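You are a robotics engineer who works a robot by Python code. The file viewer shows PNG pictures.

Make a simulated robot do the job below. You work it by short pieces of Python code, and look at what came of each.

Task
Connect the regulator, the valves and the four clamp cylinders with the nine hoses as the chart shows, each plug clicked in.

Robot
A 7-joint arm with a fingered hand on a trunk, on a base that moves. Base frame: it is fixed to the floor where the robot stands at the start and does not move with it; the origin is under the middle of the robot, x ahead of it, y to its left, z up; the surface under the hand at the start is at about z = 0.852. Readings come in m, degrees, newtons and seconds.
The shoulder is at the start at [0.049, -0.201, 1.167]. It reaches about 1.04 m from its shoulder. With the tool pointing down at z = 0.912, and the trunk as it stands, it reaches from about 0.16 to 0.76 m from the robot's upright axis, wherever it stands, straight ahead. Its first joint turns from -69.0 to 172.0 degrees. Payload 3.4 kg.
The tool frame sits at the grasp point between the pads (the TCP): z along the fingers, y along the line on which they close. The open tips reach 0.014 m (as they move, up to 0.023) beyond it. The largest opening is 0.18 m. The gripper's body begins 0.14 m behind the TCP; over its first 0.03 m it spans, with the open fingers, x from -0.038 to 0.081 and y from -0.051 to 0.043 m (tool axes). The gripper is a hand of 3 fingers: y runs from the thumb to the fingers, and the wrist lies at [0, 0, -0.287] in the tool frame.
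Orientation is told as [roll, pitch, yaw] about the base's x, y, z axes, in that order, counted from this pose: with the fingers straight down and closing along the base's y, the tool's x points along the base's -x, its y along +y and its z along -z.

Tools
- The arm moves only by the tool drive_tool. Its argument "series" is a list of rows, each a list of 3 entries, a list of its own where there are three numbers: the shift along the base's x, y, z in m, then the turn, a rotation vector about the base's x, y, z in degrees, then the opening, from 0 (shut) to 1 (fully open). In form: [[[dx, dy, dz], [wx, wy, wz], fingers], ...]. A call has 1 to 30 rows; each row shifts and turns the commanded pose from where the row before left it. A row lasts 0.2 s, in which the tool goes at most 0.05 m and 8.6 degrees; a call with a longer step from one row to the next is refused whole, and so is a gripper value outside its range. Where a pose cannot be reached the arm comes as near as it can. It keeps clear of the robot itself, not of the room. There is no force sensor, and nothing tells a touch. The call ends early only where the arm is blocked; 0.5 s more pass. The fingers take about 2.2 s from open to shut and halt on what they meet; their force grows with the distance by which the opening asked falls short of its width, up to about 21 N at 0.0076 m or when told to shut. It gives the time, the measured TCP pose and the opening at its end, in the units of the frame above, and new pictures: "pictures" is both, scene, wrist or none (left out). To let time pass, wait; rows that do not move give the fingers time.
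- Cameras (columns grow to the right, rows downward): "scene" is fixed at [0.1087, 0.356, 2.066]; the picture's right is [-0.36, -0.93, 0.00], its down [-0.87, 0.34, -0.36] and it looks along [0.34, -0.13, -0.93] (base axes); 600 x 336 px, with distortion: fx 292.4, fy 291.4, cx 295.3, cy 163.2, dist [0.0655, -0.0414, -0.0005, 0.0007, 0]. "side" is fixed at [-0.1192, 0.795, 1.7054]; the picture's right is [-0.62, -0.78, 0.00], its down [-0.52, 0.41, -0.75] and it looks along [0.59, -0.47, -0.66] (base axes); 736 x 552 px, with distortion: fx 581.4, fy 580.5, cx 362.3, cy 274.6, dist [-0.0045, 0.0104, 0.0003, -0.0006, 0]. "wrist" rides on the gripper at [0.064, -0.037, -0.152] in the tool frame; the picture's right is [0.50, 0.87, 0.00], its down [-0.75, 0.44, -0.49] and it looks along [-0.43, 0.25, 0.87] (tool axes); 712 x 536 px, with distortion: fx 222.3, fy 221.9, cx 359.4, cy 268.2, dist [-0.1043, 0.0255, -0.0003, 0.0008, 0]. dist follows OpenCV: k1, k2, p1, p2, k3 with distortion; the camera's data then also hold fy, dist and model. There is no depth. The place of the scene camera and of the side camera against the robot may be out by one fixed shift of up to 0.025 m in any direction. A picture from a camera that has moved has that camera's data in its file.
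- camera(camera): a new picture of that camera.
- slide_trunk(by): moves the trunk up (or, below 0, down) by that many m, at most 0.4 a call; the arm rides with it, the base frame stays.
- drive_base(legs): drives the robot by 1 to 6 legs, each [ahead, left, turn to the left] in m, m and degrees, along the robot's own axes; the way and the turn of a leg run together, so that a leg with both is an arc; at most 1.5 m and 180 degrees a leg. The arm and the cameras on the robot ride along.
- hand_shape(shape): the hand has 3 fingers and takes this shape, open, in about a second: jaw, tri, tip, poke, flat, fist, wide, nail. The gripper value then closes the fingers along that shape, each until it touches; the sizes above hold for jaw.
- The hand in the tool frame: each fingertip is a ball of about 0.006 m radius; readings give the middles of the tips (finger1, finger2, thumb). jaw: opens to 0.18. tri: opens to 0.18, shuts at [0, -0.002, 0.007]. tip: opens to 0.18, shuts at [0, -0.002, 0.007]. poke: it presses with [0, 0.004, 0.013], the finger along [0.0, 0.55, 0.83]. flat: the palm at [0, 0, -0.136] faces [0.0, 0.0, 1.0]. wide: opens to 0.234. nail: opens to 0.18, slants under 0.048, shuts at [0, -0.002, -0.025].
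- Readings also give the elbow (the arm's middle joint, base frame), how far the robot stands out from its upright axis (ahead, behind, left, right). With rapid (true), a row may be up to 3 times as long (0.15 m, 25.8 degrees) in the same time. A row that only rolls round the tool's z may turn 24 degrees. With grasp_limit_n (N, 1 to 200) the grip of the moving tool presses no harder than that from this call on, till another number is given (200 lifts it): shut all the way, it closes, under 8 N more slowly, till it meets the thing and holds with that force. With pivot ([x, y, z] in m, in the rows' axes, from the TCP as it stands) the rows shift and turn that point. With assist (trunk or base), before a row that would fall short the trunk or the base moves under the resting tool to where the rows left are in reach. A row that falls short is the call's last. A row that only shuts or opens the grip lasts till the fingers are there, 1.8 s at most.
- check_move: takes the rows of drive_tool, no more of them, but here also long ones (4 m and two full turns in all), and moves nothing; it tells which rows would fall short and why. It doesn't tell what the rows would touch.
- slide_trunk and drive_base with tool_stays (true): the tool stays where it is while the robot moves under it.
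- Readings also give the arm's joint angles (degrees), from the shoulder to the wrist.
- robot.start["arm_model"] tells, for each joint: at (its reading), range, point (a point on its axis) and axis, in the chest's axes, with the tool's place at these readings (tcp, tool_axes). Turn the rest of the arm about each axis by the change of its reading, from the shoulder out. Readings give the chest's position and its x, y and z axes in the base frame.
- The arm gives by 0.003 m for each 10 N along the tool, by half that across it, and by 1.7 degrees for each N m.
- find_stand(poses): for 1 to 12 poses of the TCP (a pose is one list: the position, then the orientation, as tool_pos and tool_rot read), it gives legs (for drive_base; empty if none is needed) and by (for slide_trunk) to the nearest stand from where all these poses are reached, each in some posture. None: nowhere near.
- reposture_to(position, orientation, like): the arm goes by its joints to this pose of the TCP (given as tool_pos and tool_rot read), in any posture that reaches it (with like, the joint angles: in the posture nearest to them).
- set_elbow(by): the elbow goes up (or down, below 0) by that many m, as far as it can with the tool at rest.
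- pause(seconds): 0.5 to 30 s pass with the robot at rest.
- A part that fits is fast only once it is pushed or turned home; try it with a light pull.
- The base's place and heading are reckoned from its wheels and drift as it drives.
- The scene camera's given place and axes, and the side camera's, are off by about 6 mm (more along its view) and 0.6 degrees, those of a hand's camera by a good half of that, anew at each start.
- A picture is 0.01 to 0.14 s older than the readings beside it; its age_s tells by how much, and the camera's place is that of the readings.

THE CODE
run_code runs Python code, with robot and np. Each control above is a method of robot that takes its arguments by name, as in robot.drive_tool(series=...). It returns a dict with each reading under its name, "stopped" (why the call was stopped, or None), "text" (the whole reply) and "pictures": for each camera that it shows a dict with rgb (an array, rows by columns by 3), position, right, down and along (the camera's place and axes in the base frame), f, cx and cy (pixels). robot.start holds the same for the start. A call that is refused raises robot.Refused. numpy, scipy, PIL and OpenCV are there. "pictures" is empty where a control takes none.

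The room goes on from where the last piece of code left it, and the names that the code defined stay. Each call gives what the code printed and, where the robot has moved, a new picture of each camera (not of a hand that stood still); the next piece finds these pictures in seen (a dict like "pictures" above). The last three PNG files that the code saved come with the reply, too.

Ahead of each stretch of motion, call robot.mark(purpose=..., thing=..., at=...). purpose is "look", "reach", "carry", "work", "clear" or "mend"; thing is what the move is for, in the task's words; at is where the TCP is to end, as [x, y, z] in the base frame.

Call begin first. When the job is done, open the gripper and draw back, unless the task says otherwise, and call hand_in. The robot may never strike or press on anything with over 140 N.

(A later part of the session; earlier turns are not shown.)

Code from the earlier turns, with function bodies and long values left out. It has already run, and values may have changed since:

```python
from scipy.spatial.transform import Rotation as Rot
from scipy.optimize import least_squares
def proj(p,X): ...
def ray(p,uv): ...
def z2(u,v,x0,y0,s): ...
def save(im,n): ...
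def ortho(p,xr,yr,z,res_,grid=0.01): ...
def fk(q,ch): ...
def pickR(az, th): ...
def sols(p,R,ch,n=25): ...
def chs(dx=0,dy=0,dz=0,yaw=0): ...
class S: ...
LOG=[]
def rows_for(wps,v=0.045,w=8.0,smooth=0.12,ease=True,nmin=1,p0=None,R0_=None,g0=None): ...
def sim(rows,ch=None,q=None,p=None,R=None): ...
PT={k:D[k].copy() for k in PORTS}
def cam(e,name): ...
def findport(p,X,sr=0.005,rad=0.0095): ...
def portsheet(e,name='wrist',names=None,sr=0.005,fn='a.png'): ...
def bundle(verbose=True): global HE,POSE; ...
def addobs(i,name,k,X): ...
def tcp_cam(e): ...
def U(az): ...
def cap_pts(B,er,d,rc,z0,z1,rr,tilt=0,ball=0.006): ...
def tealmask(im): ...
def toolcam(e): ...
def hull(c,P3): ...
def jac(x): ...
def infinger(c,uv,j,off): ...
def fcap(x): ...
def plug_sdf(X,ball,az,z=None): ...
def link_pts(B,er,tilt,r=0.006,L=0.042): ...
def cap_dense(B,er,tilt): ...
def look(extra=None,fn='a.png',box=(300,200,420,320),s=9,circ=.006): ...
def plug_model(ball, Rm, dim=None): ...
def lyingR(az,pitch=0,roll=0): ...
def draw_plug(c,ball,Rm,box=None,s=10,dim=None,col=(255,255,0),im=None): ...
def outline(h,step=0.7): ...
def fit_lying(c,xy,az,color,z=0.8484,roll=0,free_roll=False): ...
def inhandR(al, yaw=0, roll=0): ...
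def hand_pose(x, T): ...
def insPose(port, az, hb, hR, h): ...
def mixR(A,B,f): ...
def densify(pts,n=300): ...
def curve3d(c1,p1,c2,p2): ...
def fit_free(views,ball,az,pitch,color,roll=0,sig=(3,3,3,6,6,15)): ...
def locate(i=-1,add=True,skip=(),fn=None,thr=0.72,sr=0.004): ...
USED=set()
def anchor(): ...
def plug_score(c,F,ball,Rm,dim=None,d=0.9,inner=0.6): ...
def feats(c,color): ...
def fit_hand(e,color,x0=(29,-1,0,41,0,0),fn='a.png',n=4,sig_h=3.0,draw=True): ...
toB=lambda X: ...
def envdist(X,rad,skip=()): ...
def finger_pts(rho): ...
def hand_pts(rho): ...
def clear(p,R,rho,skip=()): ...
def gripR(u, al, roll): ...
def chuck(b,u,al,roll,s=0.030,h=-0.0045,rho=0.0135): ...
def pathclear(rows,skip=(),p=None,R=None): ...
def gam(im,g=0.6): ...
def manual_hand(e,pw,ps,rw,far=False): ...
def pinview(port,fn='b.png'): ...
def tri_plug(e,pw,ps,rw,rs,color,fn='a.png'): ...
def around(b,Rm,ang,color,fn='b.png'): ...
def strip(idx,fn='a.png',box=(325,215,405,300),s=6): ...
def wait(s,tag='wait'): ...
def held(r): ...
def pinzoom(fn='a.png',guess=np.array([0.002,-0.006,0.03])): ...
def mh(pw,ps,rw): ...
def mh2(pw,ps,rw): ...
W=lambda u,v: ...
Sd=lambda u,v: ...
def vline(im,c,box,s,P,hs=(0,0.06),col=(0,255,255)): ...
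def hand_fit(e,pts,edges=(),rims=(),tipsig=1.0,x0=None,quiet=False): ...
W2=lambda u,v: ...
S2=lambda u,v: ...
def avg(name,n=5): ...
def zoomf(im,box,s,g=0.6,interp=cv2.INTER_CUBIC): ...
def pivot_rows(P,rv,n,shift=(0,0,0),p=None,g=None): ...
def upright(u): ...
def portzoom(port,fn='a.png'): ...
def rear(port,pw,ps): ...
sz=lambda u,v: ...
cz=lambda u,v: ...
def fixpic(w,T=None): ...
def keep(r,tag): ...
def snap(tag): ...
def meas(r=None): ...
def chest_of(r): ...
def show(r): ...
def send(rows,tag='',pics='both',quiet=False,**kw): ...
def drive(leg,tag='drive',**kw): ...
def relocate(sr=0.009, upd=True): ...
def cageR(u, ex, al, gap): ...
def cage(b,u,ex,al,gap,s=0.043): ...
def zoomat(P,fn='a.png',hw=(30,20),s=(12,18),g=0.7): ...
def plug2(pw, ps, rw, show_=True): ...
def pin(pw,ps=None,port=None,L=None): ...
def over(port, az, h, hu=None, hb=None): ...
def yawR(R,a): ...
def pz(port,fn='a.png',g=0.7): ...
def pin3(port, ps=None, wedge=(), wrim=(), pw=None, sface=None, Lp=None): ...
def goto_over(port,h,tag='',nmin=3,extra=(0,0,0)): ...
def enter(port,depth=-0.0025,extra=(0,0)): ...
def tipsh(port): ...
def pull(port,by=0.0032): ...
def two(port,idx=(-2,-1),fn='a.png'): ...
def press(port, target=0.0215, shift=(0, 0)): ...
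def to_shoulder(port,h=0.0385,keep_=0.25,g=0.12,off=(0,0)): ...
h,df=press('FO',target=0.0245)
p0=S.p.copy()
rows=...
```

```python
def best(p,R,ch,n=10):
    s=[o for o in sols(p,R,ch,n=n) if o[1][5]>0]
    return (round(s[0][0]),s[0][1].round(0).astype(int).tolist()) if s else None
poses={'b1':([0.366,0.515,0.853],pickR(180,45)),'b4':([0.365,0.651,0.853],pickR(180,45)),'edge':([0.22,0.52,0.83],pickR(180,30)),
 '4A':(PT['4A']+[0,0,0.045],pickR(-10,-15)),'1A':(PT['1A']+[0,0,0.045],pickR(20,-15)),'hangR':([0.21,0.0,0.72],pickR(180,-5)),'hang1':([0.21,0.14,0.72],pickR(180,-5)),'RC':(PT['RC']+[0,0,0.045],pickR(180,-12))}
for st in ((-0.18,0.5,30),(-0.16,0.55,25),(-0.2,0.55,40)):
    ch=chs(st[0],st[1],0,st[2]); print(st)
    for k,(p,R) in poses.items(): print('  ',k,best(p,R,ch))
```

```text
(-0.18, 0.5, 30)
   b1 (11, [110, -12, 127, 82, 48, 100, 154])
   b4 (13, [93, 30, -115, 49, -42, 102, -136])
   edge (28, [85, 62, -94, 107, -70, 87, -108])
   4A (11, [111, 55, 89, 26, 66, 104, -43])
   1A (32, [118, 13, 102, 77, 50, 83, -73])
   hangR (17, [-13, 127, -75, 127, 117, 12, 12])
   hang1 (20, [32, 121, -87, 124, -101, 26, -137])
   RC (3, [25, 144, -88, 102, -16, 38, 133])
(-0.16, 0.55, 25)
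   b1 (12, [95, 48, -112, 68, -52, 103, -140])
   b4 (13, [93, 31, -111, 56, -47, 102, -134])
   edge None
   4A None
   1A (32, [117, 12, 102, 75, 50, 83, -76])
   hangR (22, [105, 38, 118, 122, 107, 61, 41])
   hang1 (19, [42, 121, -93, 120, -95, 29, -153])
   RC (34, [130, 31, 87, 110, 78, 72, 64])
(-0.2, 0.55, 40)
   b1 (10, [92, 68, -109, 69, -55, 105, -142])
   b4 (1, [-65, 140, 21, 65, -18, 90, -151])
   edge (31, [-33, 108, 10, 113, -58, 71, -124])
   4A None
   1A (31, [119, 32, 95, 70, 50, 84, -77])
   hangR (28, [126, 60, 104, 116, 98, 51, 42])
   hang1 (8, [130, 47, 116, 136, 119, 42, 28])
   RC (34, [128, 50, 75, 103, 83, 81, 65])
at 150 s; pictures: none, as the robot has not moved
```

```python
def leanR(az,lean,laz=None):
    # thumb toward az; the wrist leans by 'lean' toward laz (default: toward the thumb)
    R=pickR(az,0); laz=az if laz is None else laz
    return Rot.from_rotvec(np.radians(lean)*np.cross([0,0,1.],U(laz))).as_matrix()@R
def simpath(wps,ch,q,p,R,name=''):
    rows=rows_for(wps,p0=p,R0_=R); print(name.ljust(8),end=''); return sim(rows,ch,q,p,R)
def cycle(st,yp,A_,C_,yl,dz=0):
    ch=chs(st[0],st[1],dz,st[2]); q=np.array(S.r['joint angles']); p,R,_,_=fk(q,ch)
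    q,p,R=simpath([([0.40,yp,0.95],pickR(170,35)),([0.366,yp,0.853],pickR(180,45))],ch,q,p,R,'pick')
    q,p,R=simpath([([0.22,yp,0.83],pickR(180,30))],ch,q,p,R,'edge')
    q,p,R=simpath([([0.2,yp-0.02,1.0],pickR(140,30)),([0.17,yp-0.15,1.25],pickR(80,55)),([0.17,yl+0.1,1.38],pickR(30,65))],ch,q,p,R,'top')
    q,p,R=simpath([([0.2,yl,1.2],pickR(25,45)),([0.4,yl,1.1],pickR(25,15)),(PT[A_]+[0,0,0.06],leanR(25,15))],ch,q,p,R,A_)
    q,p,R=simpath([(PT[A_]+[0,0,0.13],leanR(25,5)),([0.2,yl,0.98],leanR(140,5,180)),([0.21,yl,0.72],leanR(180,8))],ch,q,p,R,'hang')
    q,p,R=simpath([([0.2,yl,0.97],leanR(180,8)),(PT[C_]+[0,0,0.06],leanR(180,12))],ch,q,p,R,C_)
for st in ((-0.12,0.48,30),(-0.14,0.45,15),(-0.12,0.5,0)):
    print(st); cycle(st,0.515,'3A','RC',0.01); cycle(st,0.65,'1A','FC',0.14)
```

```text
(-0.12, 0.48, 30)
pick    sim n 8 q [  91.   52. -107.   77.  -52.   98. -128.] worst 0.0 margin 17 elbow [0.39 0.22 1.14]
edge    sim n 5 q [  94.   60. -108.  116.  -68.   77. -101.] worst 0.0 margin 20 elbow [0.37 0.17 1.15]
top     sim n 21 q [108. 133. -15. 100. -50. 109.  -3.] worst 0.0 margin 5 elbow [-0.06 -0.05  1.14]
3A      sim n 15 q [  38.   92.  -21.   63. -100.  115.  -26.] worst 0.0003 margin 0 elbow [0.24 0.01 1.19]
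hang    sim n 23 q [  55.  133. -116.  117.  -89.   20. -172.] worst 0.0424 margin 0 elbow [ 0.01 -0.03  1.32]
RC      sim n 10 q [ 105.  137.  -72.  106.  -95.  101. -172.] worst 0.076 margin 0 elbow [-0.06 -0.05  1.14]
pick    sim n 8 q [  89.   33. -103.   62.  -49.   98. -124.] worst 0.0 margin 17 elbow [0.41 0.34 1.12]
edge    sim n 5 q [  93.   39. -105.  101.  -64.   75.  -96.] worst 0.0 margin 21 elbow [0.41 0.3  1.15]
top     sim n 21 q [170.  93. -55. 123. -60. 115.  40.] worst 0.0809 margin 0 elbow [ 0.2  -0.01  1.18]
1A      sim n 15 q [ 123.   84. -109.   74.  -91.  114.   -5.] worst 0.0037 margin 0 elbow [0.27 0.04 1.19]
hang    sim n 23 q [  71.  131. -114.  135. -118.   43. -137.] worst 0.1776 margin 0 elbow [-0.01 -0.05  1.25]
FC      sim n 10 q [ 102.  136.  -78.  121.  -88.   95. -165.] worst 0.0178 margin 0 elbow [-0.05 -0.05  1.14]
(-0.14, 0.45, 15)
pick    sim n 9 q [  90.   23. -106.   54.  -51.  105. -135.] worst 0.0 margin 10 elbow [0.34 0.25 1.13]
edge    sim n 5 q [  95.   35. -107.  100.  -64.   80. -107.] worst 0.0001 margin 14 elbow [0.33 0.17 1.15]
top     sim n 21 q [124. 103. -28. 108. -59. 109.  12.] worst 0.0 margin 6 elbow [-0.02 -0.12  1.16]
3A      sim n 15 q [ 102.   64.  -86.   51. -100.  114.  -24.] worst 0.0001 margin 0 elbow [ 0.24 -0.    1.19]
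hang    sim n 23 q [  86.  120. -112.  120. -105.   54. -162.] worst 0.0 margin 2 elbow [-0.11 -0.11  1.18]
RC      sim n 10 q [  91.  115.  -75.  107.  -88.   88. -172.] worst 0.013 margin 0 elbow [-0.08 -0.12  1.19]
pick    sim n 10 q [  87.   -1. -106.   25.  -49.  111. -138.] worst 0.0002 margin 4 elbow [0.32 0.4  1.11]
edge    sim n 5 q [  93.   15. -105.   82.  -60.   80. -104.] worst 0.0001 margin 11 elbow [0.34 0.3  1.14]
top     sim n 21 q [150.  83. -48. 121. -62. 108.  40.] worst 0.0 margin 7 elbow [ 0.08 -0.09  1.24]
1A      sim n 15 q [103.  56. -89.  60. -92. 113.  -6.] worst 0.0001 margin 1 elbow [0.27 0.04 1.2 ]
hang    sim n 23 q [  89.  106. -115.  134. -118.   61. -130.] worst 0.0 margin 3 elbow [-0.02 -0.12  1.16]
FC      sim n 10 q [  95.  107.  -76.  120.  -89.   91. -153.] worst 0.0 margin 2 elbow [-0.03 -0.12  1.18]
(-0.12, 0.5, 0)
pick    sim n 10 q [  91.    8. -108.   47.  -53.  109. -141.] worst 0.0001 margin 6 elbow [0.31 0.28 1.13]
edge    sim n 5 q [  95.   23. -108.   97.  -63.   82. -112.] worst 0.0001 margin 11 elbow [0.29 0.17 1.16]
top     sim n 21 q [132. 101. -52. 105. -55.  98.  -3.] worst 0.0 margin 16 elbow [-0.12 -0.08  1.16]
3A      sim n 15 q [104.  43. -91.  35. -99. 110. -34.] worst 0.0 margin 4 elbow [0.23 0.06 1.21]
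hang    sim n 23 q [  93.  104. -113.  113. -102.   58. -169.] worst 0.0 margin 3 elbow [-0.14 -0.08  1.16]
RC      sim n 10 q [  81.   97.  -64.  101.  -90.   88. -172.] worst 0.0281 margin 0 elbow [-0.09 -0.09  1.19]
pick    sim n 13 q [  87.  -17. -115.   15.  -46.  115. -146.] worst 0.0002 margin 0 elbow [0.28 0.44 1.1 ]
edge    sim n 5 q [  96.    4. -109.   82.  -57.   79. -110.] worst 0.0001 margin 8 elbow [0.31 0.31 1.16]
top     sim n 21 q [144.  90. -58. 119. -57.  92.  21.] worst 0.0 margin 11 elbow [-0.06 -0.09  1.2 ]
1A      sim n 15 q [ 107.   37. -100.   49.  -85.  108.  -15.] worst 0.0 margin 7 elbow [0.25 0.09 1.23]
hang    sim n 23 q [  95.   93. -118.  127. -114.   62. -140.] worst 0.0 margin 8 elbow [-0.06 -0.09  1.15]
FC      sim n 10 q [ 108.   91.  -90.  112.  -90.   91. -159.] worst 0.0 margin 9 elbow [-0.04 -0.09  1.17]
at 150 s; pictures: none, as the robot has not moved
```

```python
def cycle(st,yp,A_,C_,yl,dz=0,caz=-50):
    ch=chs(st[0],st[1],dz,st[2]); q=np.array(S.r['joint angles']); p,R,_,_=fk(q,ch); sh=fk(q,ch)[2][1]
    tw=lambda P:np.degrees(np.arctan2(sh[1]-P[1],sh[0]-P[0]))
    q,p,R=simpath([([0.40,yp,0.95],leanR(-30,5,-140)),([0.39,yp,0.853],leanR(-90,8,-140))],ch,q,p,R,'pick')
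    q,p,R=simpath([([0.22,yp,0.83],leanR(-70,0)),([0.22,yp,0.79],leanR(-60,0))],ch,q,p,R,'edge')
    P1=[0.17,yp-0.15,1.22]; P2=[0.18,max(yl,yp-0.45),1.27]
    q,p,R=simpath([([0.19,yp-0.02,1.0],leanR(-30,10,-100)),(P1,leanR(20,30,tw(P1))),(P2,leanR(60,35,tw(P2)))],ch,q,p,R,'top')
    q,p,R=simpath([([0.22,yl,1.18],leanR(75,20,180)),([0.4,yl,1.1],leanR(80,0)),(PT[A_]+[0,0,0.06],leanR(80,12,-30))],ch,q,p,R,A_)
    q,p,R=simpath([(PT[A_]+[0,0,0.13],leanR(70,5)),([0.2,yl,0.98],leanR(-30,5,180)),([0.21,yl,0.72],leanR(-55,8,180))],ch,q,p,R,'hang')
    q,p,R=simpath([([0.2,yl,0.97],leanR(-55,8,180)),(PT[C_]+[0,0,0.06],leanR(caz,12,180))],ch,q,p,R,C_)
for st,dz in (((-0.14,0.37,0),0.0),((-0.14,0.37,0),0.15),((-0.13,0.37,15),0.15)):
    print(st,dz); cycle(st,0.515,'3A','RC',0.01,dz); cycle(st,0.65,'1A','FC',0.14,dz)
```

```text
(-0.14, 0.37, 0) 0.0
pick    sim n 29 q [ 115.    3. -121.   84.  -69.   58.  161.] worst 0.0002 margin 11 elbow [0.28 0.17 1.28]
edge    sim n 7 q [ 112.   -3. -120.  100.  -77.   57.  155.] worst 0.0 margin 10 elbow [0.28 0.22 1.26]
top     sim n 20 q [ 170.   69. -100.  123.  -68.  115.   -9.] worst 0.01 margin 0 elbow [-0.04 -0.18  1.33]
3A      sim n 12 q [ 111.   40. -113.   44.  -66.  100.  -78.] worst 0.0025 margin 0 elbow [ 0.21 -0.06  1.24]
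hang    sim n 22 q [  98.   90. -120.  125. -112.   62.   95.] worst 0.0001 margin 14 elbow [-0.06 -0.22  1.15]
RC      sim n 10 q [111.  89. -93. 110. -90.  91.  71.] worst 0.0 margin 12 elbow [-0.05 -0.22  1.18]
pick    sim n 29 q [ 110.  -15. -117.   61.  -66.   64.  159.] worst 0.0001 margin 8 elbow [0.27 0.3  1.24]
edge    sim n 7 q [ 105.  -19. -114.   77.  -74.   66.  151.] worst 0.0 margin 4 elbow [0.26 0.32 1.21]
top     sim n 20 q [142.  57. -66. 124. -63. 110.  16.] worst 0.0 margin 5 elbow [ 0.06 -0.14  1.35]
1A      sim n 13 q [ 107.   32. -104.   50.  -69.   99.  -62.] worst 0.0001 margin 6 elbow [ 0.25 -0.01  1.23]
hang    sim n 22 q [  95.   67. -118.  132. -118.   66.  127.] worst 0.0 margin 6 elbow [ 0.08 -0.17  1.15]
FC      sim n 10 q [ 117.   75. -100.  118.  -88.   88.   93.] worst 0.0 margin 5 elbow [ 0.03 -0.19  1.21]
(-0.14, 0.37, 0) 0.15
pick    sim n 29 q [  96.    3. -118.   76.  -88.   56.  165.] worst 0.0002 margin 7 elbow [0.29 0.18 1.3 ]
edge    sim n 7 q [  86.   -1. -116.   90. -101.   64.  155.] worst 0.0 margin 6 elbow [0.28 0.2  1.24]
top     sim n 20 q [131.  81. -70. 144. -77. 113.   0.] worst 0.0023 margin 0 elbow [-0.02 -0.21  1.38]
3A      sim n 12 q [ 92.  41. -97.  44. -79.  92. -78.] worst 0.0001 margin 1 elbow [ 0.22 -0.06  1.29]
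hang    sim n 22 q [  73.   75. -116.  109. -125.   43.  106.] worst 0.0001 margin 16 elbow [ 0.02 -0.2   1.26]
RC      sim n 10 q [ 92.  89. -96. 110. -98.  70.  73.] worst 0.0 margin 14 elbow [-0.05 -0.22  1.31]
pick    sim n 29 q [  88.  -16. -111.   52.  -88.   63.  160.] worst 0.0 margin 7 elbow [0.27 0.3  1.26]
edge    sim n 7 q [  77.  -18. -108.   66. -102.   72.  148.] worst 0.0 margin 5 elbow [0.24 0.31 1.19]
top     sim n 20 q [105.  53. -41. 144. -74. 115.  30.] worst 0.0102 margin 0 elbow [ 0.15 -0.13  1.38]
1A      sim n 13 q [ 86.  32. -83.  50. -89.  95. -62.] worst 0.0078 margin 0 elbow [ 0.25 -0.01  1.27]
hang    sim n 22 q [  61.   61. -100.  116. -135.   60.  124.] worst 0.0 margin 9 elbow [ 0.08 -0.15  1.19]
FC      sim n 10 q [  83.   75.  -86.  119. -105.   76.   96.] worst 0.0 margin 7 elbow [ 0.04 -0.19  1.29]
(-0.13, 0.37, 15) 0.15
pick    sim n 30 q [  78.   26.  -92.   90. -111.   75.  172.] worst 0.0001 margin 0 elbow [0.34 0.14 1.21]
edge    sim n 7 q [  66.   20.  -92.  101. -120.   83.  158.] worst 0.0 margin 1 elbow [0.31 0.17 1.13]
top     sim n 21 q [ 170.   70. -115.  144.  -67.  115.   20.] worst 0.0729 margin 0 elbow [ 0.11 -0.14  1.46]
3A      sim n 13 q [ 100.   67. -111.   62.  -73.   86.  -73.] worst 0.0906 margin 0 elbow [ 0.23 -0.1   1.32]
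hang    sim n 22 q [  82.   91. -134.  115. -133.   36.  117.] worst 0.0 margin 9 elbow [ 0.08 -0.18  1.29]
RC      sim n 10 q [ 82. 113. -92. 117. -96.  63.  70.] worst 0.0 margin 9 elbow [-0.05 -0.2   1.35]
pick    sim n 30 q [  98.   -0. -124.   68.  -80.   53.  172.] worst 0.0002 margin 0 elbow [0.33 0.32 1.32]
edge    sim n 7 q [  89.   -7. -121.   77.  -89.   59.  161.] worst 0.0001 margin 0 elbow [0.31 0.36 1.26]
top     sim n 20 q [132.  69. -60. 144. -61. 114.  33.] worst 0.0359 margin 0 elbow [ 0.18 -0.12  1.43]
1A      sim n 13 q [ 76.  57. -71.  68. -91.  96. -55.] worst 0.0362 margin 0 elbow [ 0.27 -0.05  1.25]
hang    sim n 22 q [  51.   76.  -98.  123. -142.   55.  137.] worst 0.0018 margin 0 elbow [ 0.15 -0.14  1.23]
FC      sim n 10 q [  63.  100.  -72.  128. -103.   68.   98.] worst 0.0085 margin 0 elbow [ 0.05 -0.19  1.34]
at 150 s; pictures: none, as the robot has not moved
```

```python
def cycle(st,yp,A_,C_,yl,dz=0,caz=-50,ln=20):
    ch=chs(st[0],st[1],dz,st[2]); q=np.array(S.r['joint angles']); p,R,_,_=fk(q,ch); sh=fk(q,ch)[2][1]
    tw=lambda P:np.degrees(np.arctan2(sh[1]-P[1],sh[0]-P[0]))
    q,p,R=simpath([([0.40,yp,0.95],leanR(-30,5,-140)),([0.39,yp,0.853],leanR(-80,8,-140))],ch,q,p,R,'pick')
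    q,p,R=simpath([([0.22,yp,0.83],leanR(-70,0)),([0.22,yp,0.79],leanR(-60,0))],ch,q,p,R,'edge')
    P1=[0.17,yp,1.31]; P2=[0.21,(yl+yp)/2,1.15]
    q,p,R=simpath([([0.19,yp,1.0],leanR(-45,5,-100)),(P1,leanR(0,ln,tw(P1)))],ch,q,p,R,'top')
    q,p,R=simpath([(P2,leanR(50,8,tw(P2))),([0.25,yl,1.08],leanR(75,3,180)),([0.4,yl,1.04],leanR(80,0)),(PT[A_]+[0,0,0.06],leanR(80,12,-30))],ch,q,p,R,A_)
    q,p,R=simpath([(PT[A_]+[0,0,0.13],leanR(70,5)),([0.2,yl,0.98],leanR(-30,5,180)),([0.21,yl,0.72],leanR(-55,8,180))],ch,q,p,R,'hang')
    q,p,R=simpath([([0.2,yl,0.97],leanR(-55,8,180)),(PT[C_]+[0,0,0.06],leanR(caz,12,180))],ch,q,p,R,C_)
for st,dz in (((-0.16,0.35,0),0.18),((-0.17,0.37,8),0.2)):
    print(st,dz); cycle(st,0.515,'4A','RC',-0.05,dz); cycle(st,0.65,'1A','FC',0.14,dz)
cc=cam(LOG[-1],'scene'); print(proj(cc,np.array([[-0.119,0.795,0],[-0.119,0.795,0.6]])))
print([k for k in dir(robot) if not k.startswith('_')])
```

```text
(-0.16, 0.35, 0) 0.18
pick    sim n 27 q [  91.   -1. -118.   67.  -87.   56.  150.] worst 0.0 margin 20 elbow [0.27 0.19 1.3 ]
edge    sim n 7 q [  81.   -3. -115.   81. -102.   64.  150.] worst 0.0 margin 12 elbow [0.26 0.2  1.24]
top     sim n 13 q [122.  11. -75. 109. -74.  86. 103.] worst 0.0 margin 21 elbow [0.23 0.1  1.53]
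4A      sim n 22 q [ 88.  36. -93.  26. -82.  92. -90.] worst 0.0001 margin 13 elbow [ 0.21 -0.05  1.3 ]
hang    sim n 22 q [  68.   74. -113.   99. -118.   37.   96.] worst 0.0001 margin 24 elbow [ 0.   -0.21  1.28]
RC      sim n 10 q [  87.   84.  -95.  108. -101.   67.   76.] worst 0.0 margin 22 elbow [-0.04 -0.23  1.33]
pick    sim n 27 q [  81.  -21. -108.   38.  -91.   64.  142.] worst 0.0 margin 2 elbow [0.22 0.31 1.25]
edge    sim n 7 q [  71.  -21. -106.   55. -105.   72.  141.] worst 0.0 margin 2 elbow [0.2  0.31 1.2 ]
top     sim n 13 q [118.  -8. -73.  88. -81.  88. 101.] worst 0.0 margin 3 elbow [0.23 0.23 1.5 ]
1A      sim n 21 q [ 88.  27. -94.  42. -81.  89. -66.] worst 0.0001 margin 17 elbow [0.24 0.   1.3 ]
hang    sim n 22 q [  65.   54. -107.  109. -134.   56.  128.] worst 0.0001 margin 13 elbow [ 0.1  -0.14  1.21]
FC      sim n 10 q [  88.   69.  -95.  115. -107.   72.   99.] worst 0.0 margin 11 elbow [ 0.05 -0.2   1.32]
(-0.17, 0.37, 8) 0.2
pick    sim n 28 q [  89.   11. -117.   73.  -92.   54.  153.] worst 0.0001 margin 19 elbow [0.29 0.19 1.31]
edge    sim n 7 q [  80.    8. -115.   85. -105.   62.  153.] worst 0.0 margin 9 elbow [0.27 0.21 1.25]
top     sim n 13 q [122.  22. -79. 116. -75.  85. 106.] worst 0.0 margin 19 elbow [0.25 0.11 1.54]
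4A      sim n 22 q [ 86.  48. -96.  29. -77.  89. -92.] worst 0.0001 margin 9 elbow [ 0.22 -0.05  1.32]
hang    sim n 22 q [  67.   80. -119.   95. -116.   28.   97.] worst 0.0001 margin 25 elbow [ 0.04 -0.18  1.31]
RC      sim n 10 q [ 81.  95. -94. 107. -99.  61.  73.] worst 0.0 margin 24 elbow [-0.04 -0.2   1.37]
pick    sim n 28 q [  85.   -9. -115.   48.  -86.   59.  147.] worst 0.0002 margin 14 elbow [0.26 0.32 1.28]
edge    sim n 7 q [  76.  -11. -112.   61. -100.   66.  146.] worst 0.0 margin 12 elbow [0.23 0.33 1.23]
top     sim n 13 q [118.   3. -77.  97. -80.  86. 106.] worst 0.0 margin 13 elbow [0.26 0.24 1.52]
1A      sim n 21 q [ 87.  40. -96.  47. -78.  86. -66.] worst 0.0001 margin 14 elbow [0.25 0.   1.32]
hang    sim n 22 q [  63.   62. -109.  108. -137.   50.  132.] worst 0.0001 margin 12 elbow [ 0.12 -0.12  1.25]
FC      sim n 10 q [  85.   82.  -96.  116. -108.   67.   96.] worst 0.0 margin 10 elbow [ 0.04 -0.18  1.35]
[[242.5958 343.264 ]
 [218.0166 374.4245]]
['Refused', 'start']
at 150 s; pictures: none, as the robot has not moved
```

```python
e=LOG[-1]; cs=cam(e,'side'); cc=cam(e,'scene')
A=zoomf(cs['rgb'],(385,180,505,290),7,0.7); B=zoomf(cc['rgb'],(300,130,366,185),14,0.7)
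save(np.hstack([A,B]),'a.png')
```

```text
at 150 s; pictures: a.png
```

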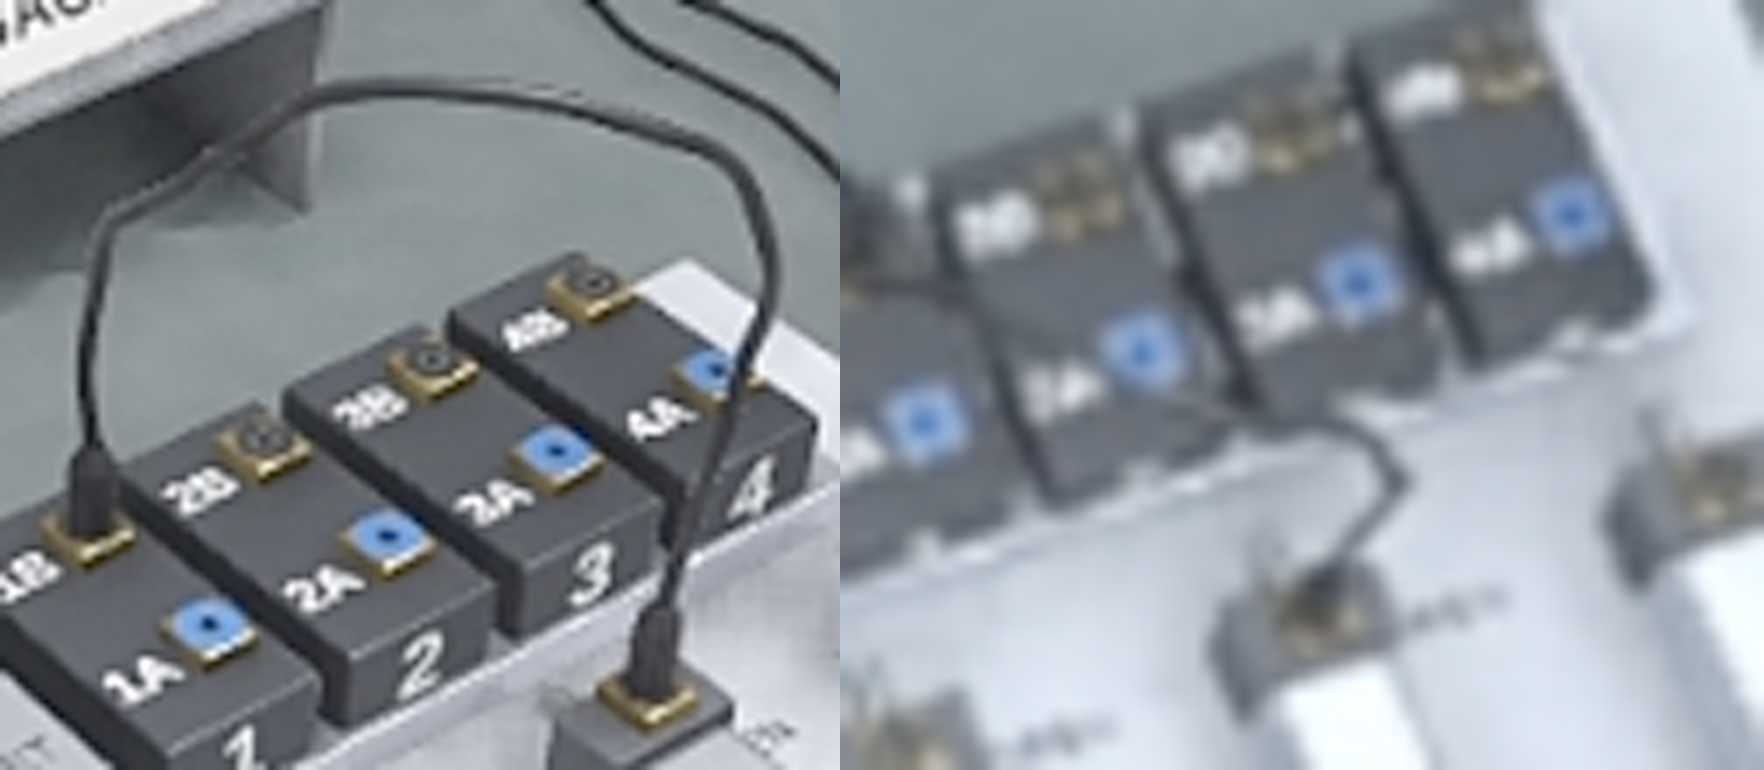

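```python
def onplane(c,px,A,B):
    n=np.cross(B-A,[0,0,1.]); d=ray(c,np.array(px,float)); return c['position']+d*(((A-c['position'])@n)/(d@n))[:,None]
K1=onplane(cs,[z2(*q,385,180,7) for q in [(95,460),(88,340),(110,220),(210,160),(320,97),(430,88),(600,110),(730,160),(772,270),(725,440),(665,610)]],PT['1B'],PT['FO']); print(K1.round(3)); ARCH={'K1':K1}
if K1[:,2].max()<1.155:
    robot.mark(purpose='reach',thing='blue hose',at=[0.39,0.515,0.853])
    r=robot.slide_trunk(by=0.18); S.r=r; S.p,S.R=meas(r); show(r); print(r['chest position'],r['chest axes'])
    drive([0.013,0.233,8]); relocate(); locate(); print(S.r['chest position'])
```

```text
[[0.579 0.155 0.936]
 [0.583 0.157 0.979]
 [0.579 0.155 1.023]
 [0.554 0.141 1.052]
 [0.528 0.127 1.08 ]
 [0.502 0.113 1.091]
 [0.462 0.09  1.096]
 [0.431 0.073 1.09 ]
 [0.417 0.065 1.059]
 [0.42  0.067 1.   ]
 [0.427 0.071 0.935]]
t 153.1 stop None pos [ 0.4513 -0.1212  1.1786] err [0. 0. 0.] rot [0. 0. 0.] w 0.0370 q [98, 41, -83, 67, -87, 105, -99] tips [[22.1, 12.9, 7.8], [-22.8, 13.4, 6.8], [0.3, -26.1, 8.0]]
[-0.1539, 0.1122, 1.341] [[1.0, 0.0025, -0.0085], [-0.0025, 1.0, 0.0045], [0.0085, -0.0044, 1.0]]
t 155.5 stop None pos [0.4772 0.2026 1.1786] err [0. 0. 0.] rot [0. 0. 0.] w 0.0370 q [98, 41, -83, 67, -87, 106, -99] tips [[22.1, 12.9, 7.8], [-22.8, 13.4, 6.8], [0.3, -26.1, 8.0]]
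  base [-0.1628, 0.3558, 7.9] None
  offsets {'SUP': [2.4, 0.5], 'INL': [2.3, 0.3], '3B': [-6.3, 0.9], '1A': [2.3, 0.7], 'LO': [2.5, 0.4], 'BO': [2.3, 0.7], 'LC': [2.5, 0.2], 'BC': [2.4, 0.4]}
  relocate [-2.1 -0.6 -0.1] [0.03 0.03 0.05] res [0.1 0.  4.  0.2 0.1 0.2 0.1 0.1]
  located with ['SUP', 'INL', '3B', '1A', 'LO', 'BO', 'LC', 'BC', 'FC', 'RC'] res 0.84 tcp-S.p [ 0.1 -1.5  1.1] rot [-0.07  0.09 -0.19]
[-0.1554, 0.3516, 1.3401]
at 156 s; pictures: scene, wrist, side
```

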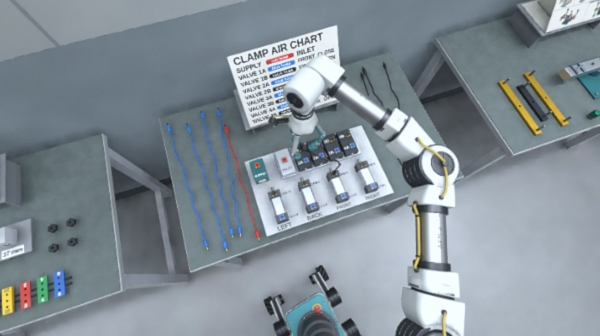

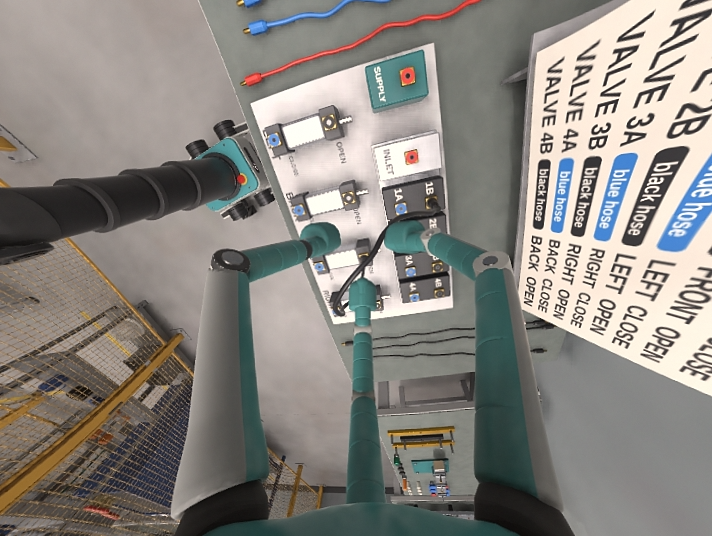

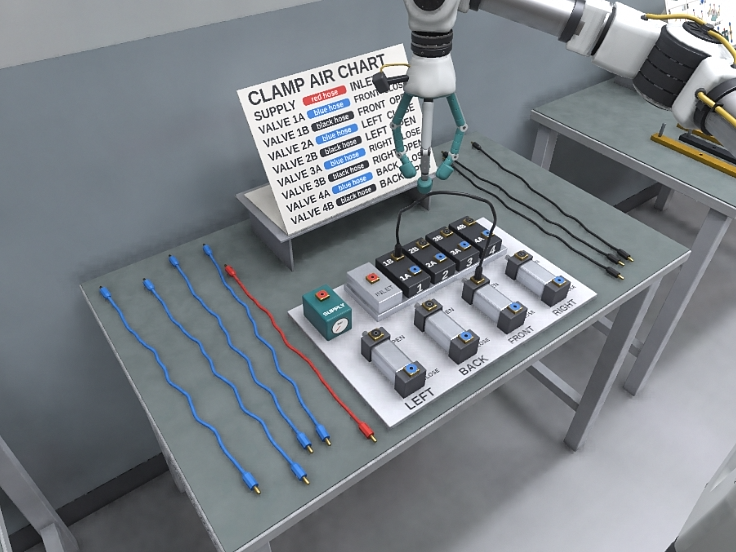

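```python
e=LOG[-1]; cs=cam(e,'side')
save(gam(ortho(cs,(0.25,0.47),(0.40,0.70),0.8475,0.00025,0.02)),'a.png')
```

```text
at 156 s; pictures: a.png
```

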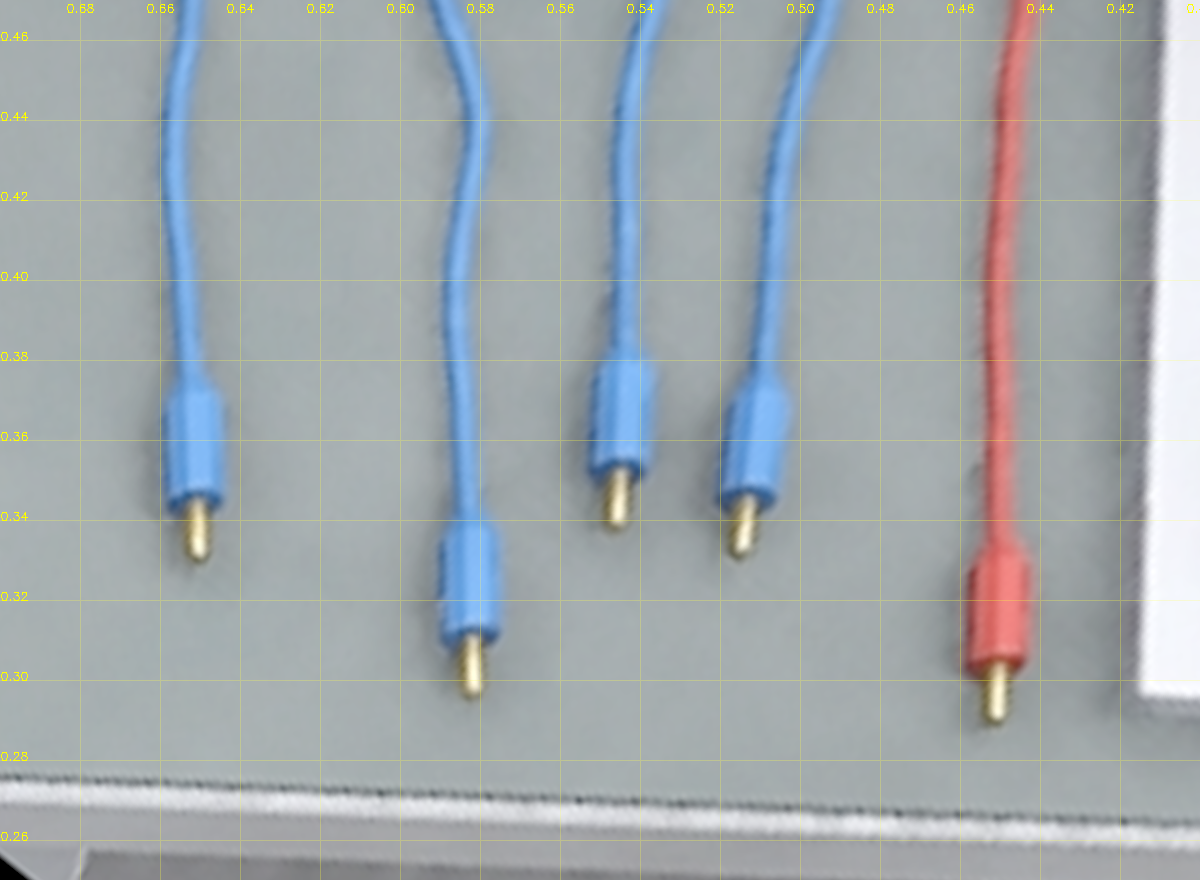

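```python
NEAR={'b1':([0.3338,0.5145],172),'b2':([0.3405,0.5458],177),'b3':([0.2985,0.582],181),'b4':([0.3325,0.6503],182),'r':([0.2925,0.451],179)}
ZT=0.841
def edge_x(y): return 0.268+(y-0.515)*0.0385
def pinch_pose(xy,az,taz,lean=0,laz=-140):
    R=leanR(taz,lean,laz); c=np.r_[xy,0]-0.0245*U(az); c[2]=ZT+0.0056
    return c-R@np.array([0,-0.003,0.007]),R
pp,Rp=pinch_pose(*NEAR['b1'],-86)
robot.mark(purpose='reach',thing='near plug of blue hose for 3A',at=pp.tolist())
rows=rows_for([([0.42,0.38,1.13],leanR(50,3),0.2),([0.37,0.50,0.98],leanR(-45,0),0.18),(pp+[0,0,0.035],Rp,0.17)],w=8.4)
pathclear(rows); sim(rows); o=robot.check_move(series=rows); print(o['text'][:100])
if 'every row' in o['text']:
    send(rows+[[[0,0,0],[0,0,0],0.17]],'above b1'); locate()
    e=LOG[-1]; b,Rm,az=fit_lying(e['cam'],*NEAR['b1'],'b',z=0.8476); print(b,az); save(draw_plug(e['cam'],b,Rm,s=7),'a.png')
```

```text
least clearance 34.1 mm ('table', 48) row 27 of 28
sim n 28 q [  86.    7. -111.   68.  -86.   69.  155.] worst 0.0001 margin 11 elbow [0.27 0.19 1.3 ]
every row is in reach
fingertips at the last pose, as now bent (base frame): [[0.335, 0.524, 0.882],
t 162.0 stop None pos [0.3572 0.5116 0.8895] err [-0.6 -2.4  0.9] rot [-0.1  0.1 -0.2] w 0.0301 q [75, 10, -92, 69, -103, 81, 155] tips [[19.2, 11.1, 8.3], [-18.6, 11.7, 7.2], [0.2, -21.9, 8.0]]
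  located with ['SUP', 'LO', 'LC'] res 0.08 tcp-S.p [ 0.2 -3.1  0.5] rot [-0.11  0.11 -0.38]
[0.3339 0.5148 0.8476] 172.3634745068356
at 162 s; pictures: scene, wrist, side, a.png
```

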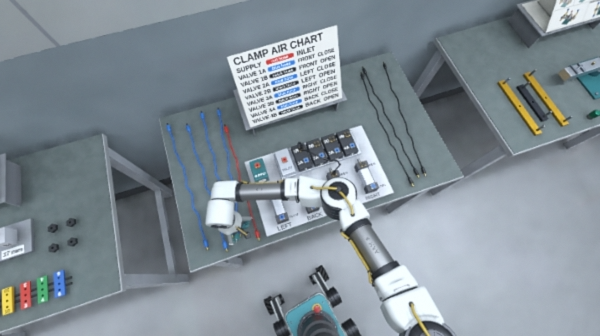

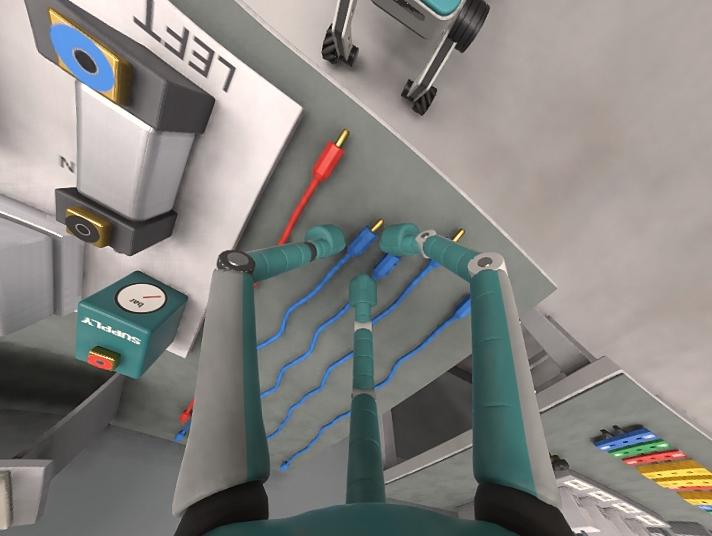

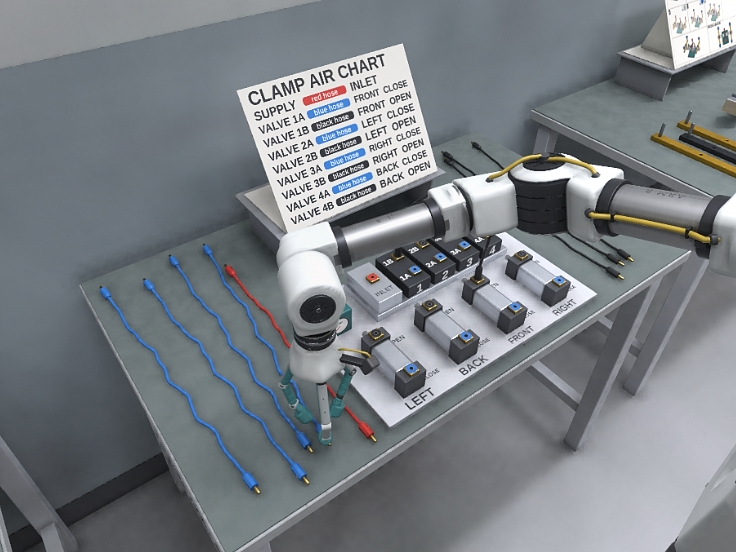

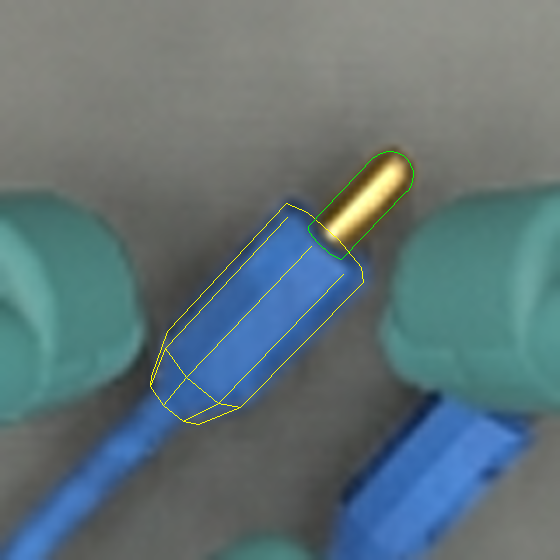

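```python
def slide_off(name,pp,Rp,over_=0.115,gp=0.07,ye=None):
    xy=NEAR[name][0]; ye=pp[1] if ye is None else ye
    rows=rows_for([(pp,Rp,0.17,0.014)],nmin=3)+[[[0,0,0],[0,0,0],0.12],[[0,0,0],[0,0,0],gp]]
    send(rows,'pinch '+name,pics=None)
    end=np.array([edge_x(ye)-over_+0.0245,ye,pp[2]+0.002])
    robot.mark(purpose='carry',thing='slide hose end over the table edge',at=end.tolist())
    send(rows_for([(pp+[-0.012,0,0.004],Rp,gp,0.012),(end,Rp,gp,0.035)]),'dragged '+name,pics='wrist')
    u=np.array([-0.68,0,-0.73]); b=np.array([edge_x(ye)-0.088*over_/0.115,ye-0.003,0.775]); pc,Rc=cage(b,u,[1,0,0],30,'T2')
    robot.mark(purpose='reach',thing='plug at its shoulder',at=pc.tolist())
    rows=[[[0,0,0],[0,0,0],0.2]]+rows_for([(pc+[-0.014,0,0.03],Rc,0.2)],v=0.015,g0=0.2)+[[[0,0,0],[0,0,0],0.2]]*2
    send(rows,'drooped '+name); locate(); zoomat(b-0.025*u,hw=(45,30),s=(8,12))
anchor()
slide_off('b1',pp,Rp)
```

```text
t 164.6 stop None pos [0.3567 0.5161 0.8538] err [-1.1  2.1  0.2] rot [-0.2  0.1 -0.1] w 0.0168 q [72, 8, -93, 66, -104, 78, 153] tips [[3.8, 3.3, 3.9], [-4.8, 4.8, 4.6], [-0.6, -12.9, 5.8]]
t 166.7 stop None pos [0.1751 0.5186 0.855 ] err [-2.3  4.6 -0.6] rot [0.4 0.4 0.1] w 0.0161 q [52, 11, -76, 97, -127, 99, 172] tips [[6.0, 2.1, 4.9], [-5.6, 4.0, 4.8], [0.0, -14.3, 6.3]]
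t 169.3 stop None pos [0.1958 0.5135 0.8441] err [-0.9  2.4  0.9] rot [ 0.3  0.3 -0. ] w 0.0364 q [54, 11, -75, 83, -113, 95, 135] tips [[20.9, 12.1, 6.7], [-22.0, 13.2, 7.7], [-0.3, -25.1, 7.1]]
  located: too few ports
at 170 s; pictures: scene, wrist, side, a.png
```

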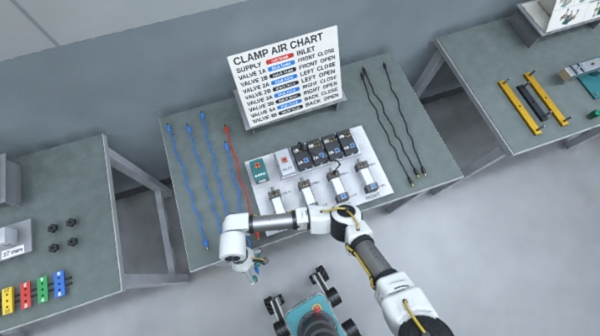

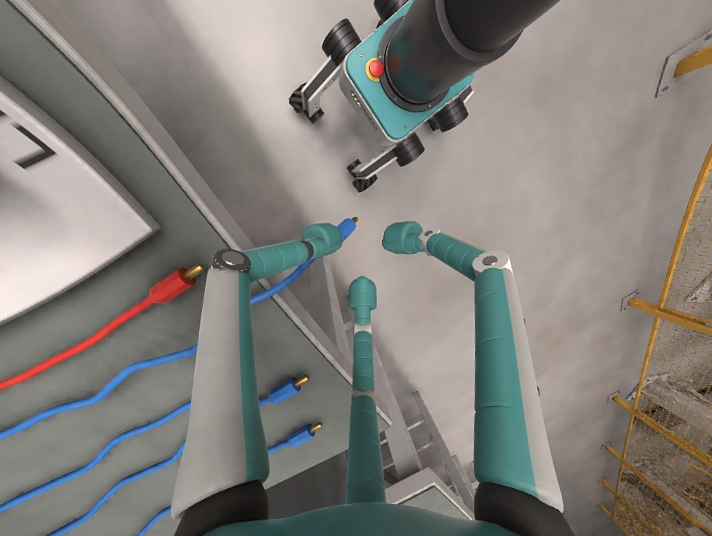

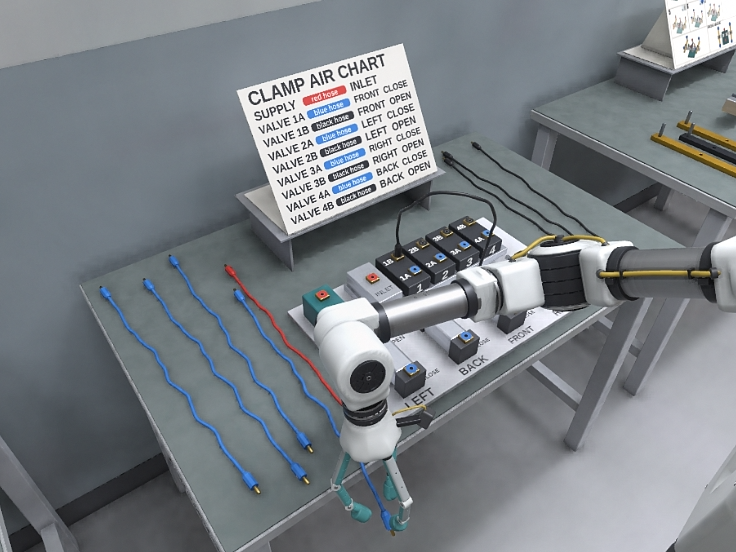

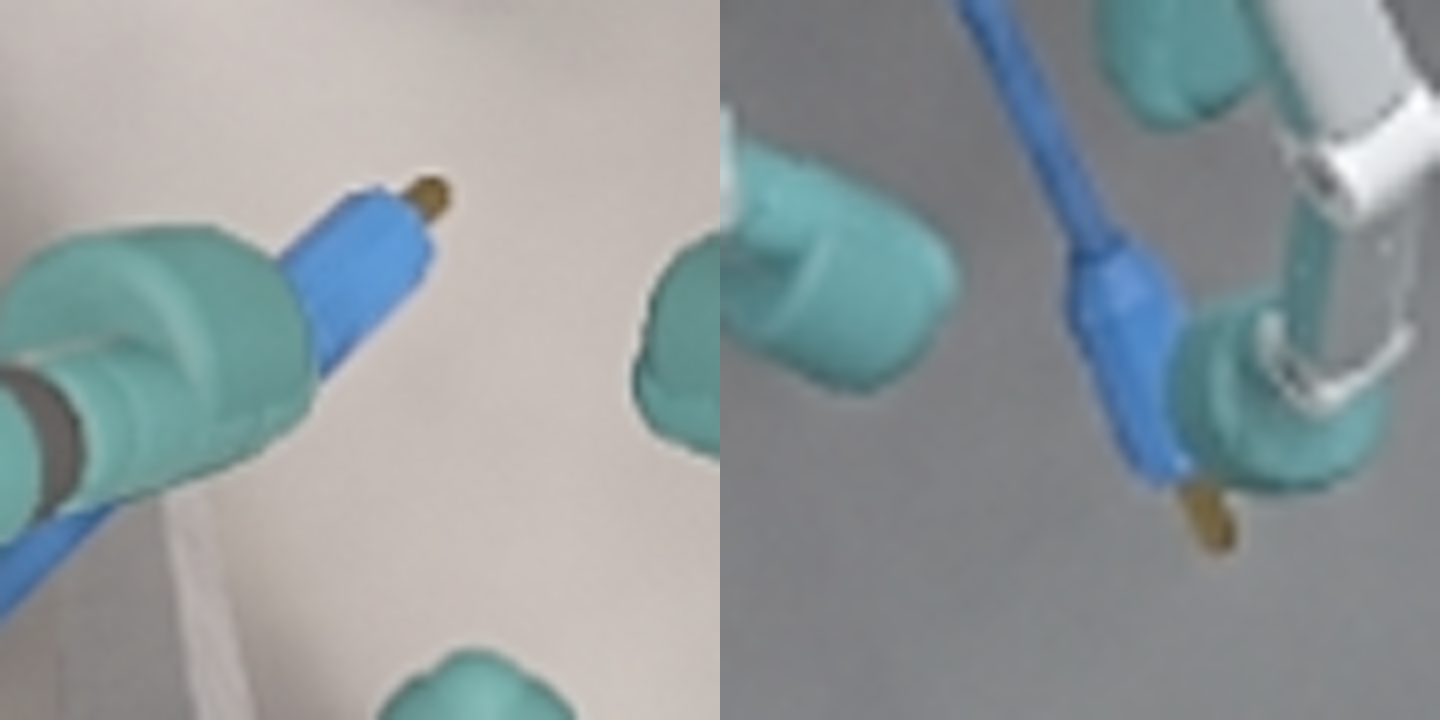

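```python
def plug2(pw,ps,rw=None,rs=None):
    e=LOG[-1]; cw=e.get('cam') or cam(e,'wrist'); cs=cam(e,'side')
    obs=[(c,s_,np.array(f(*q))) for c,s_,f,q in ((cw,0,W2,pw),(cs,0,S2,ps),(cw,42,W2,rw),(cs,42,S2,rs)) if q is not None]
    p,R=e['tcp']; un=lambda x:(x[:3]*1e-3,lyingR(x[3],x[4],0)[:,0])
    def f(x):
        b,u=un(x); return np.concatenate([(proj(c,b-u*s_*1e-3)[0]-px)/(0.4 if s_==0 else 0.7) for c,s_,px in obs]+[[(x[3]-S.az0)/60,(x[4]-S.pit0)/30]])
    s_=least_squares(f,np.r_[(p+R@[0,0,0.06])*1e3,S.az0,S.pit0]); b,u=un(s_.x)
    print('  ball',b,'az %.0f pitch %.0f'%tuple(s_.x[3:]),'res',s_.fun.round(1).tolist()); return b,u
S.az0,S.pit0=180,50
bh,uh=plug2((430,196),(1215,533),rs=(1100,243))
for al in (25,30,35):
    pc,Rc=cage(bh,uh,[1,0,0],al,'T2',s=0.0425); print(al,pc,np.degrees(Rot.from_matrix(Rc@S.R.T).as_rotvec()).round(0),clear(pc,Rc,0.02))
```

```text
ball [0.1785 0.5039 0.7686] az 173 pitch 44 res [-0.2, 0.4, 0.6, 0.2, 0.0, 0.0, -0.1, -0.2]
25 [0.2114 0.4995 0.8045] [7. 8. 0.] (np.float64(0.004391534579308023), 'table', 62)
30 [0.2108 0.4994 0.8047] [7. 3. 0.] (np.float64(0.010702723109029373), 'table', 62)
35 [0.2102 0.4994 0.8049] [ 7. -2. -0.] (np.float64(0.016571650632366708), 'table', 61)
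at 170 s; pictures: none, as the robot has not moved
```

```python
GC=0.012
def do_cage(b,u,ex,al,gap='T2',tag='',s=0.0425,Rc=None):
    pc,R_=cage(b,u,ex,al,gap,s=s)
    if Rc is None: Rc=R_
    else: pc=b-s*u-Rc@np.array([0,0,0.007])
    robot.mark(purpose='reach',thing='plug at its shoulder',at=pc.tolist()); anchor()
    back=(S.p-pc); back=back/np.linalg.norm(back)
    rows=rows_for([(pc+0.008*back,Rc,0.17,0.016),(pc,Rc,0.13,0.006)])+[[[0,0,0],[0,0,0],0.12],[[0,0,0],[0,0,0],GC]]
    pathclear(rows); r=send(rows,'cage '+tag); e=LOG[-1]; e['cam']=cam(e,'wrist'); e['tcp']=tcp_cam(e)
    T=np.array(r['fingertips']); rho=np.linalg.norm(T[:,:2]-T[:,:2].mean(0),axis=1)*1e3; print('  rho',rho.round(1))
    S.hu=S.R.T@u; S.hu=S.hu*[0.55,0.55,1]; S.hu/=np.linalg.norm(S.hu); S.L=0.0452; S.hb=np.array([0,0,0.007])+S.L*S.hu
    return rho
rho=do_cage(bh,uh,[1,0,0],30,tag='b1')
pz(None)
```

```text
least clearance 11.3 mm ('table', 62) row 4 of 7
t 172.2 stop None pos [0.2091 0.4997 0.8044] err [-1.7  0.2 -0.3] rot [ 0.  -0.1  0. ] w 0.0042 q [50, 16, -74, 81, -112, 86, 126] tips [[5.3, 3.1, 6.5], [-8.0, 5.2, 8.1], [-0.1, -8.6, 7.1]]
  rho [7.  8.8 8.5]
  predicted ball px [440 264]  predicted ball px [1153  520]
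at 172 s; pictures: scene, wrist, side, a.png
```

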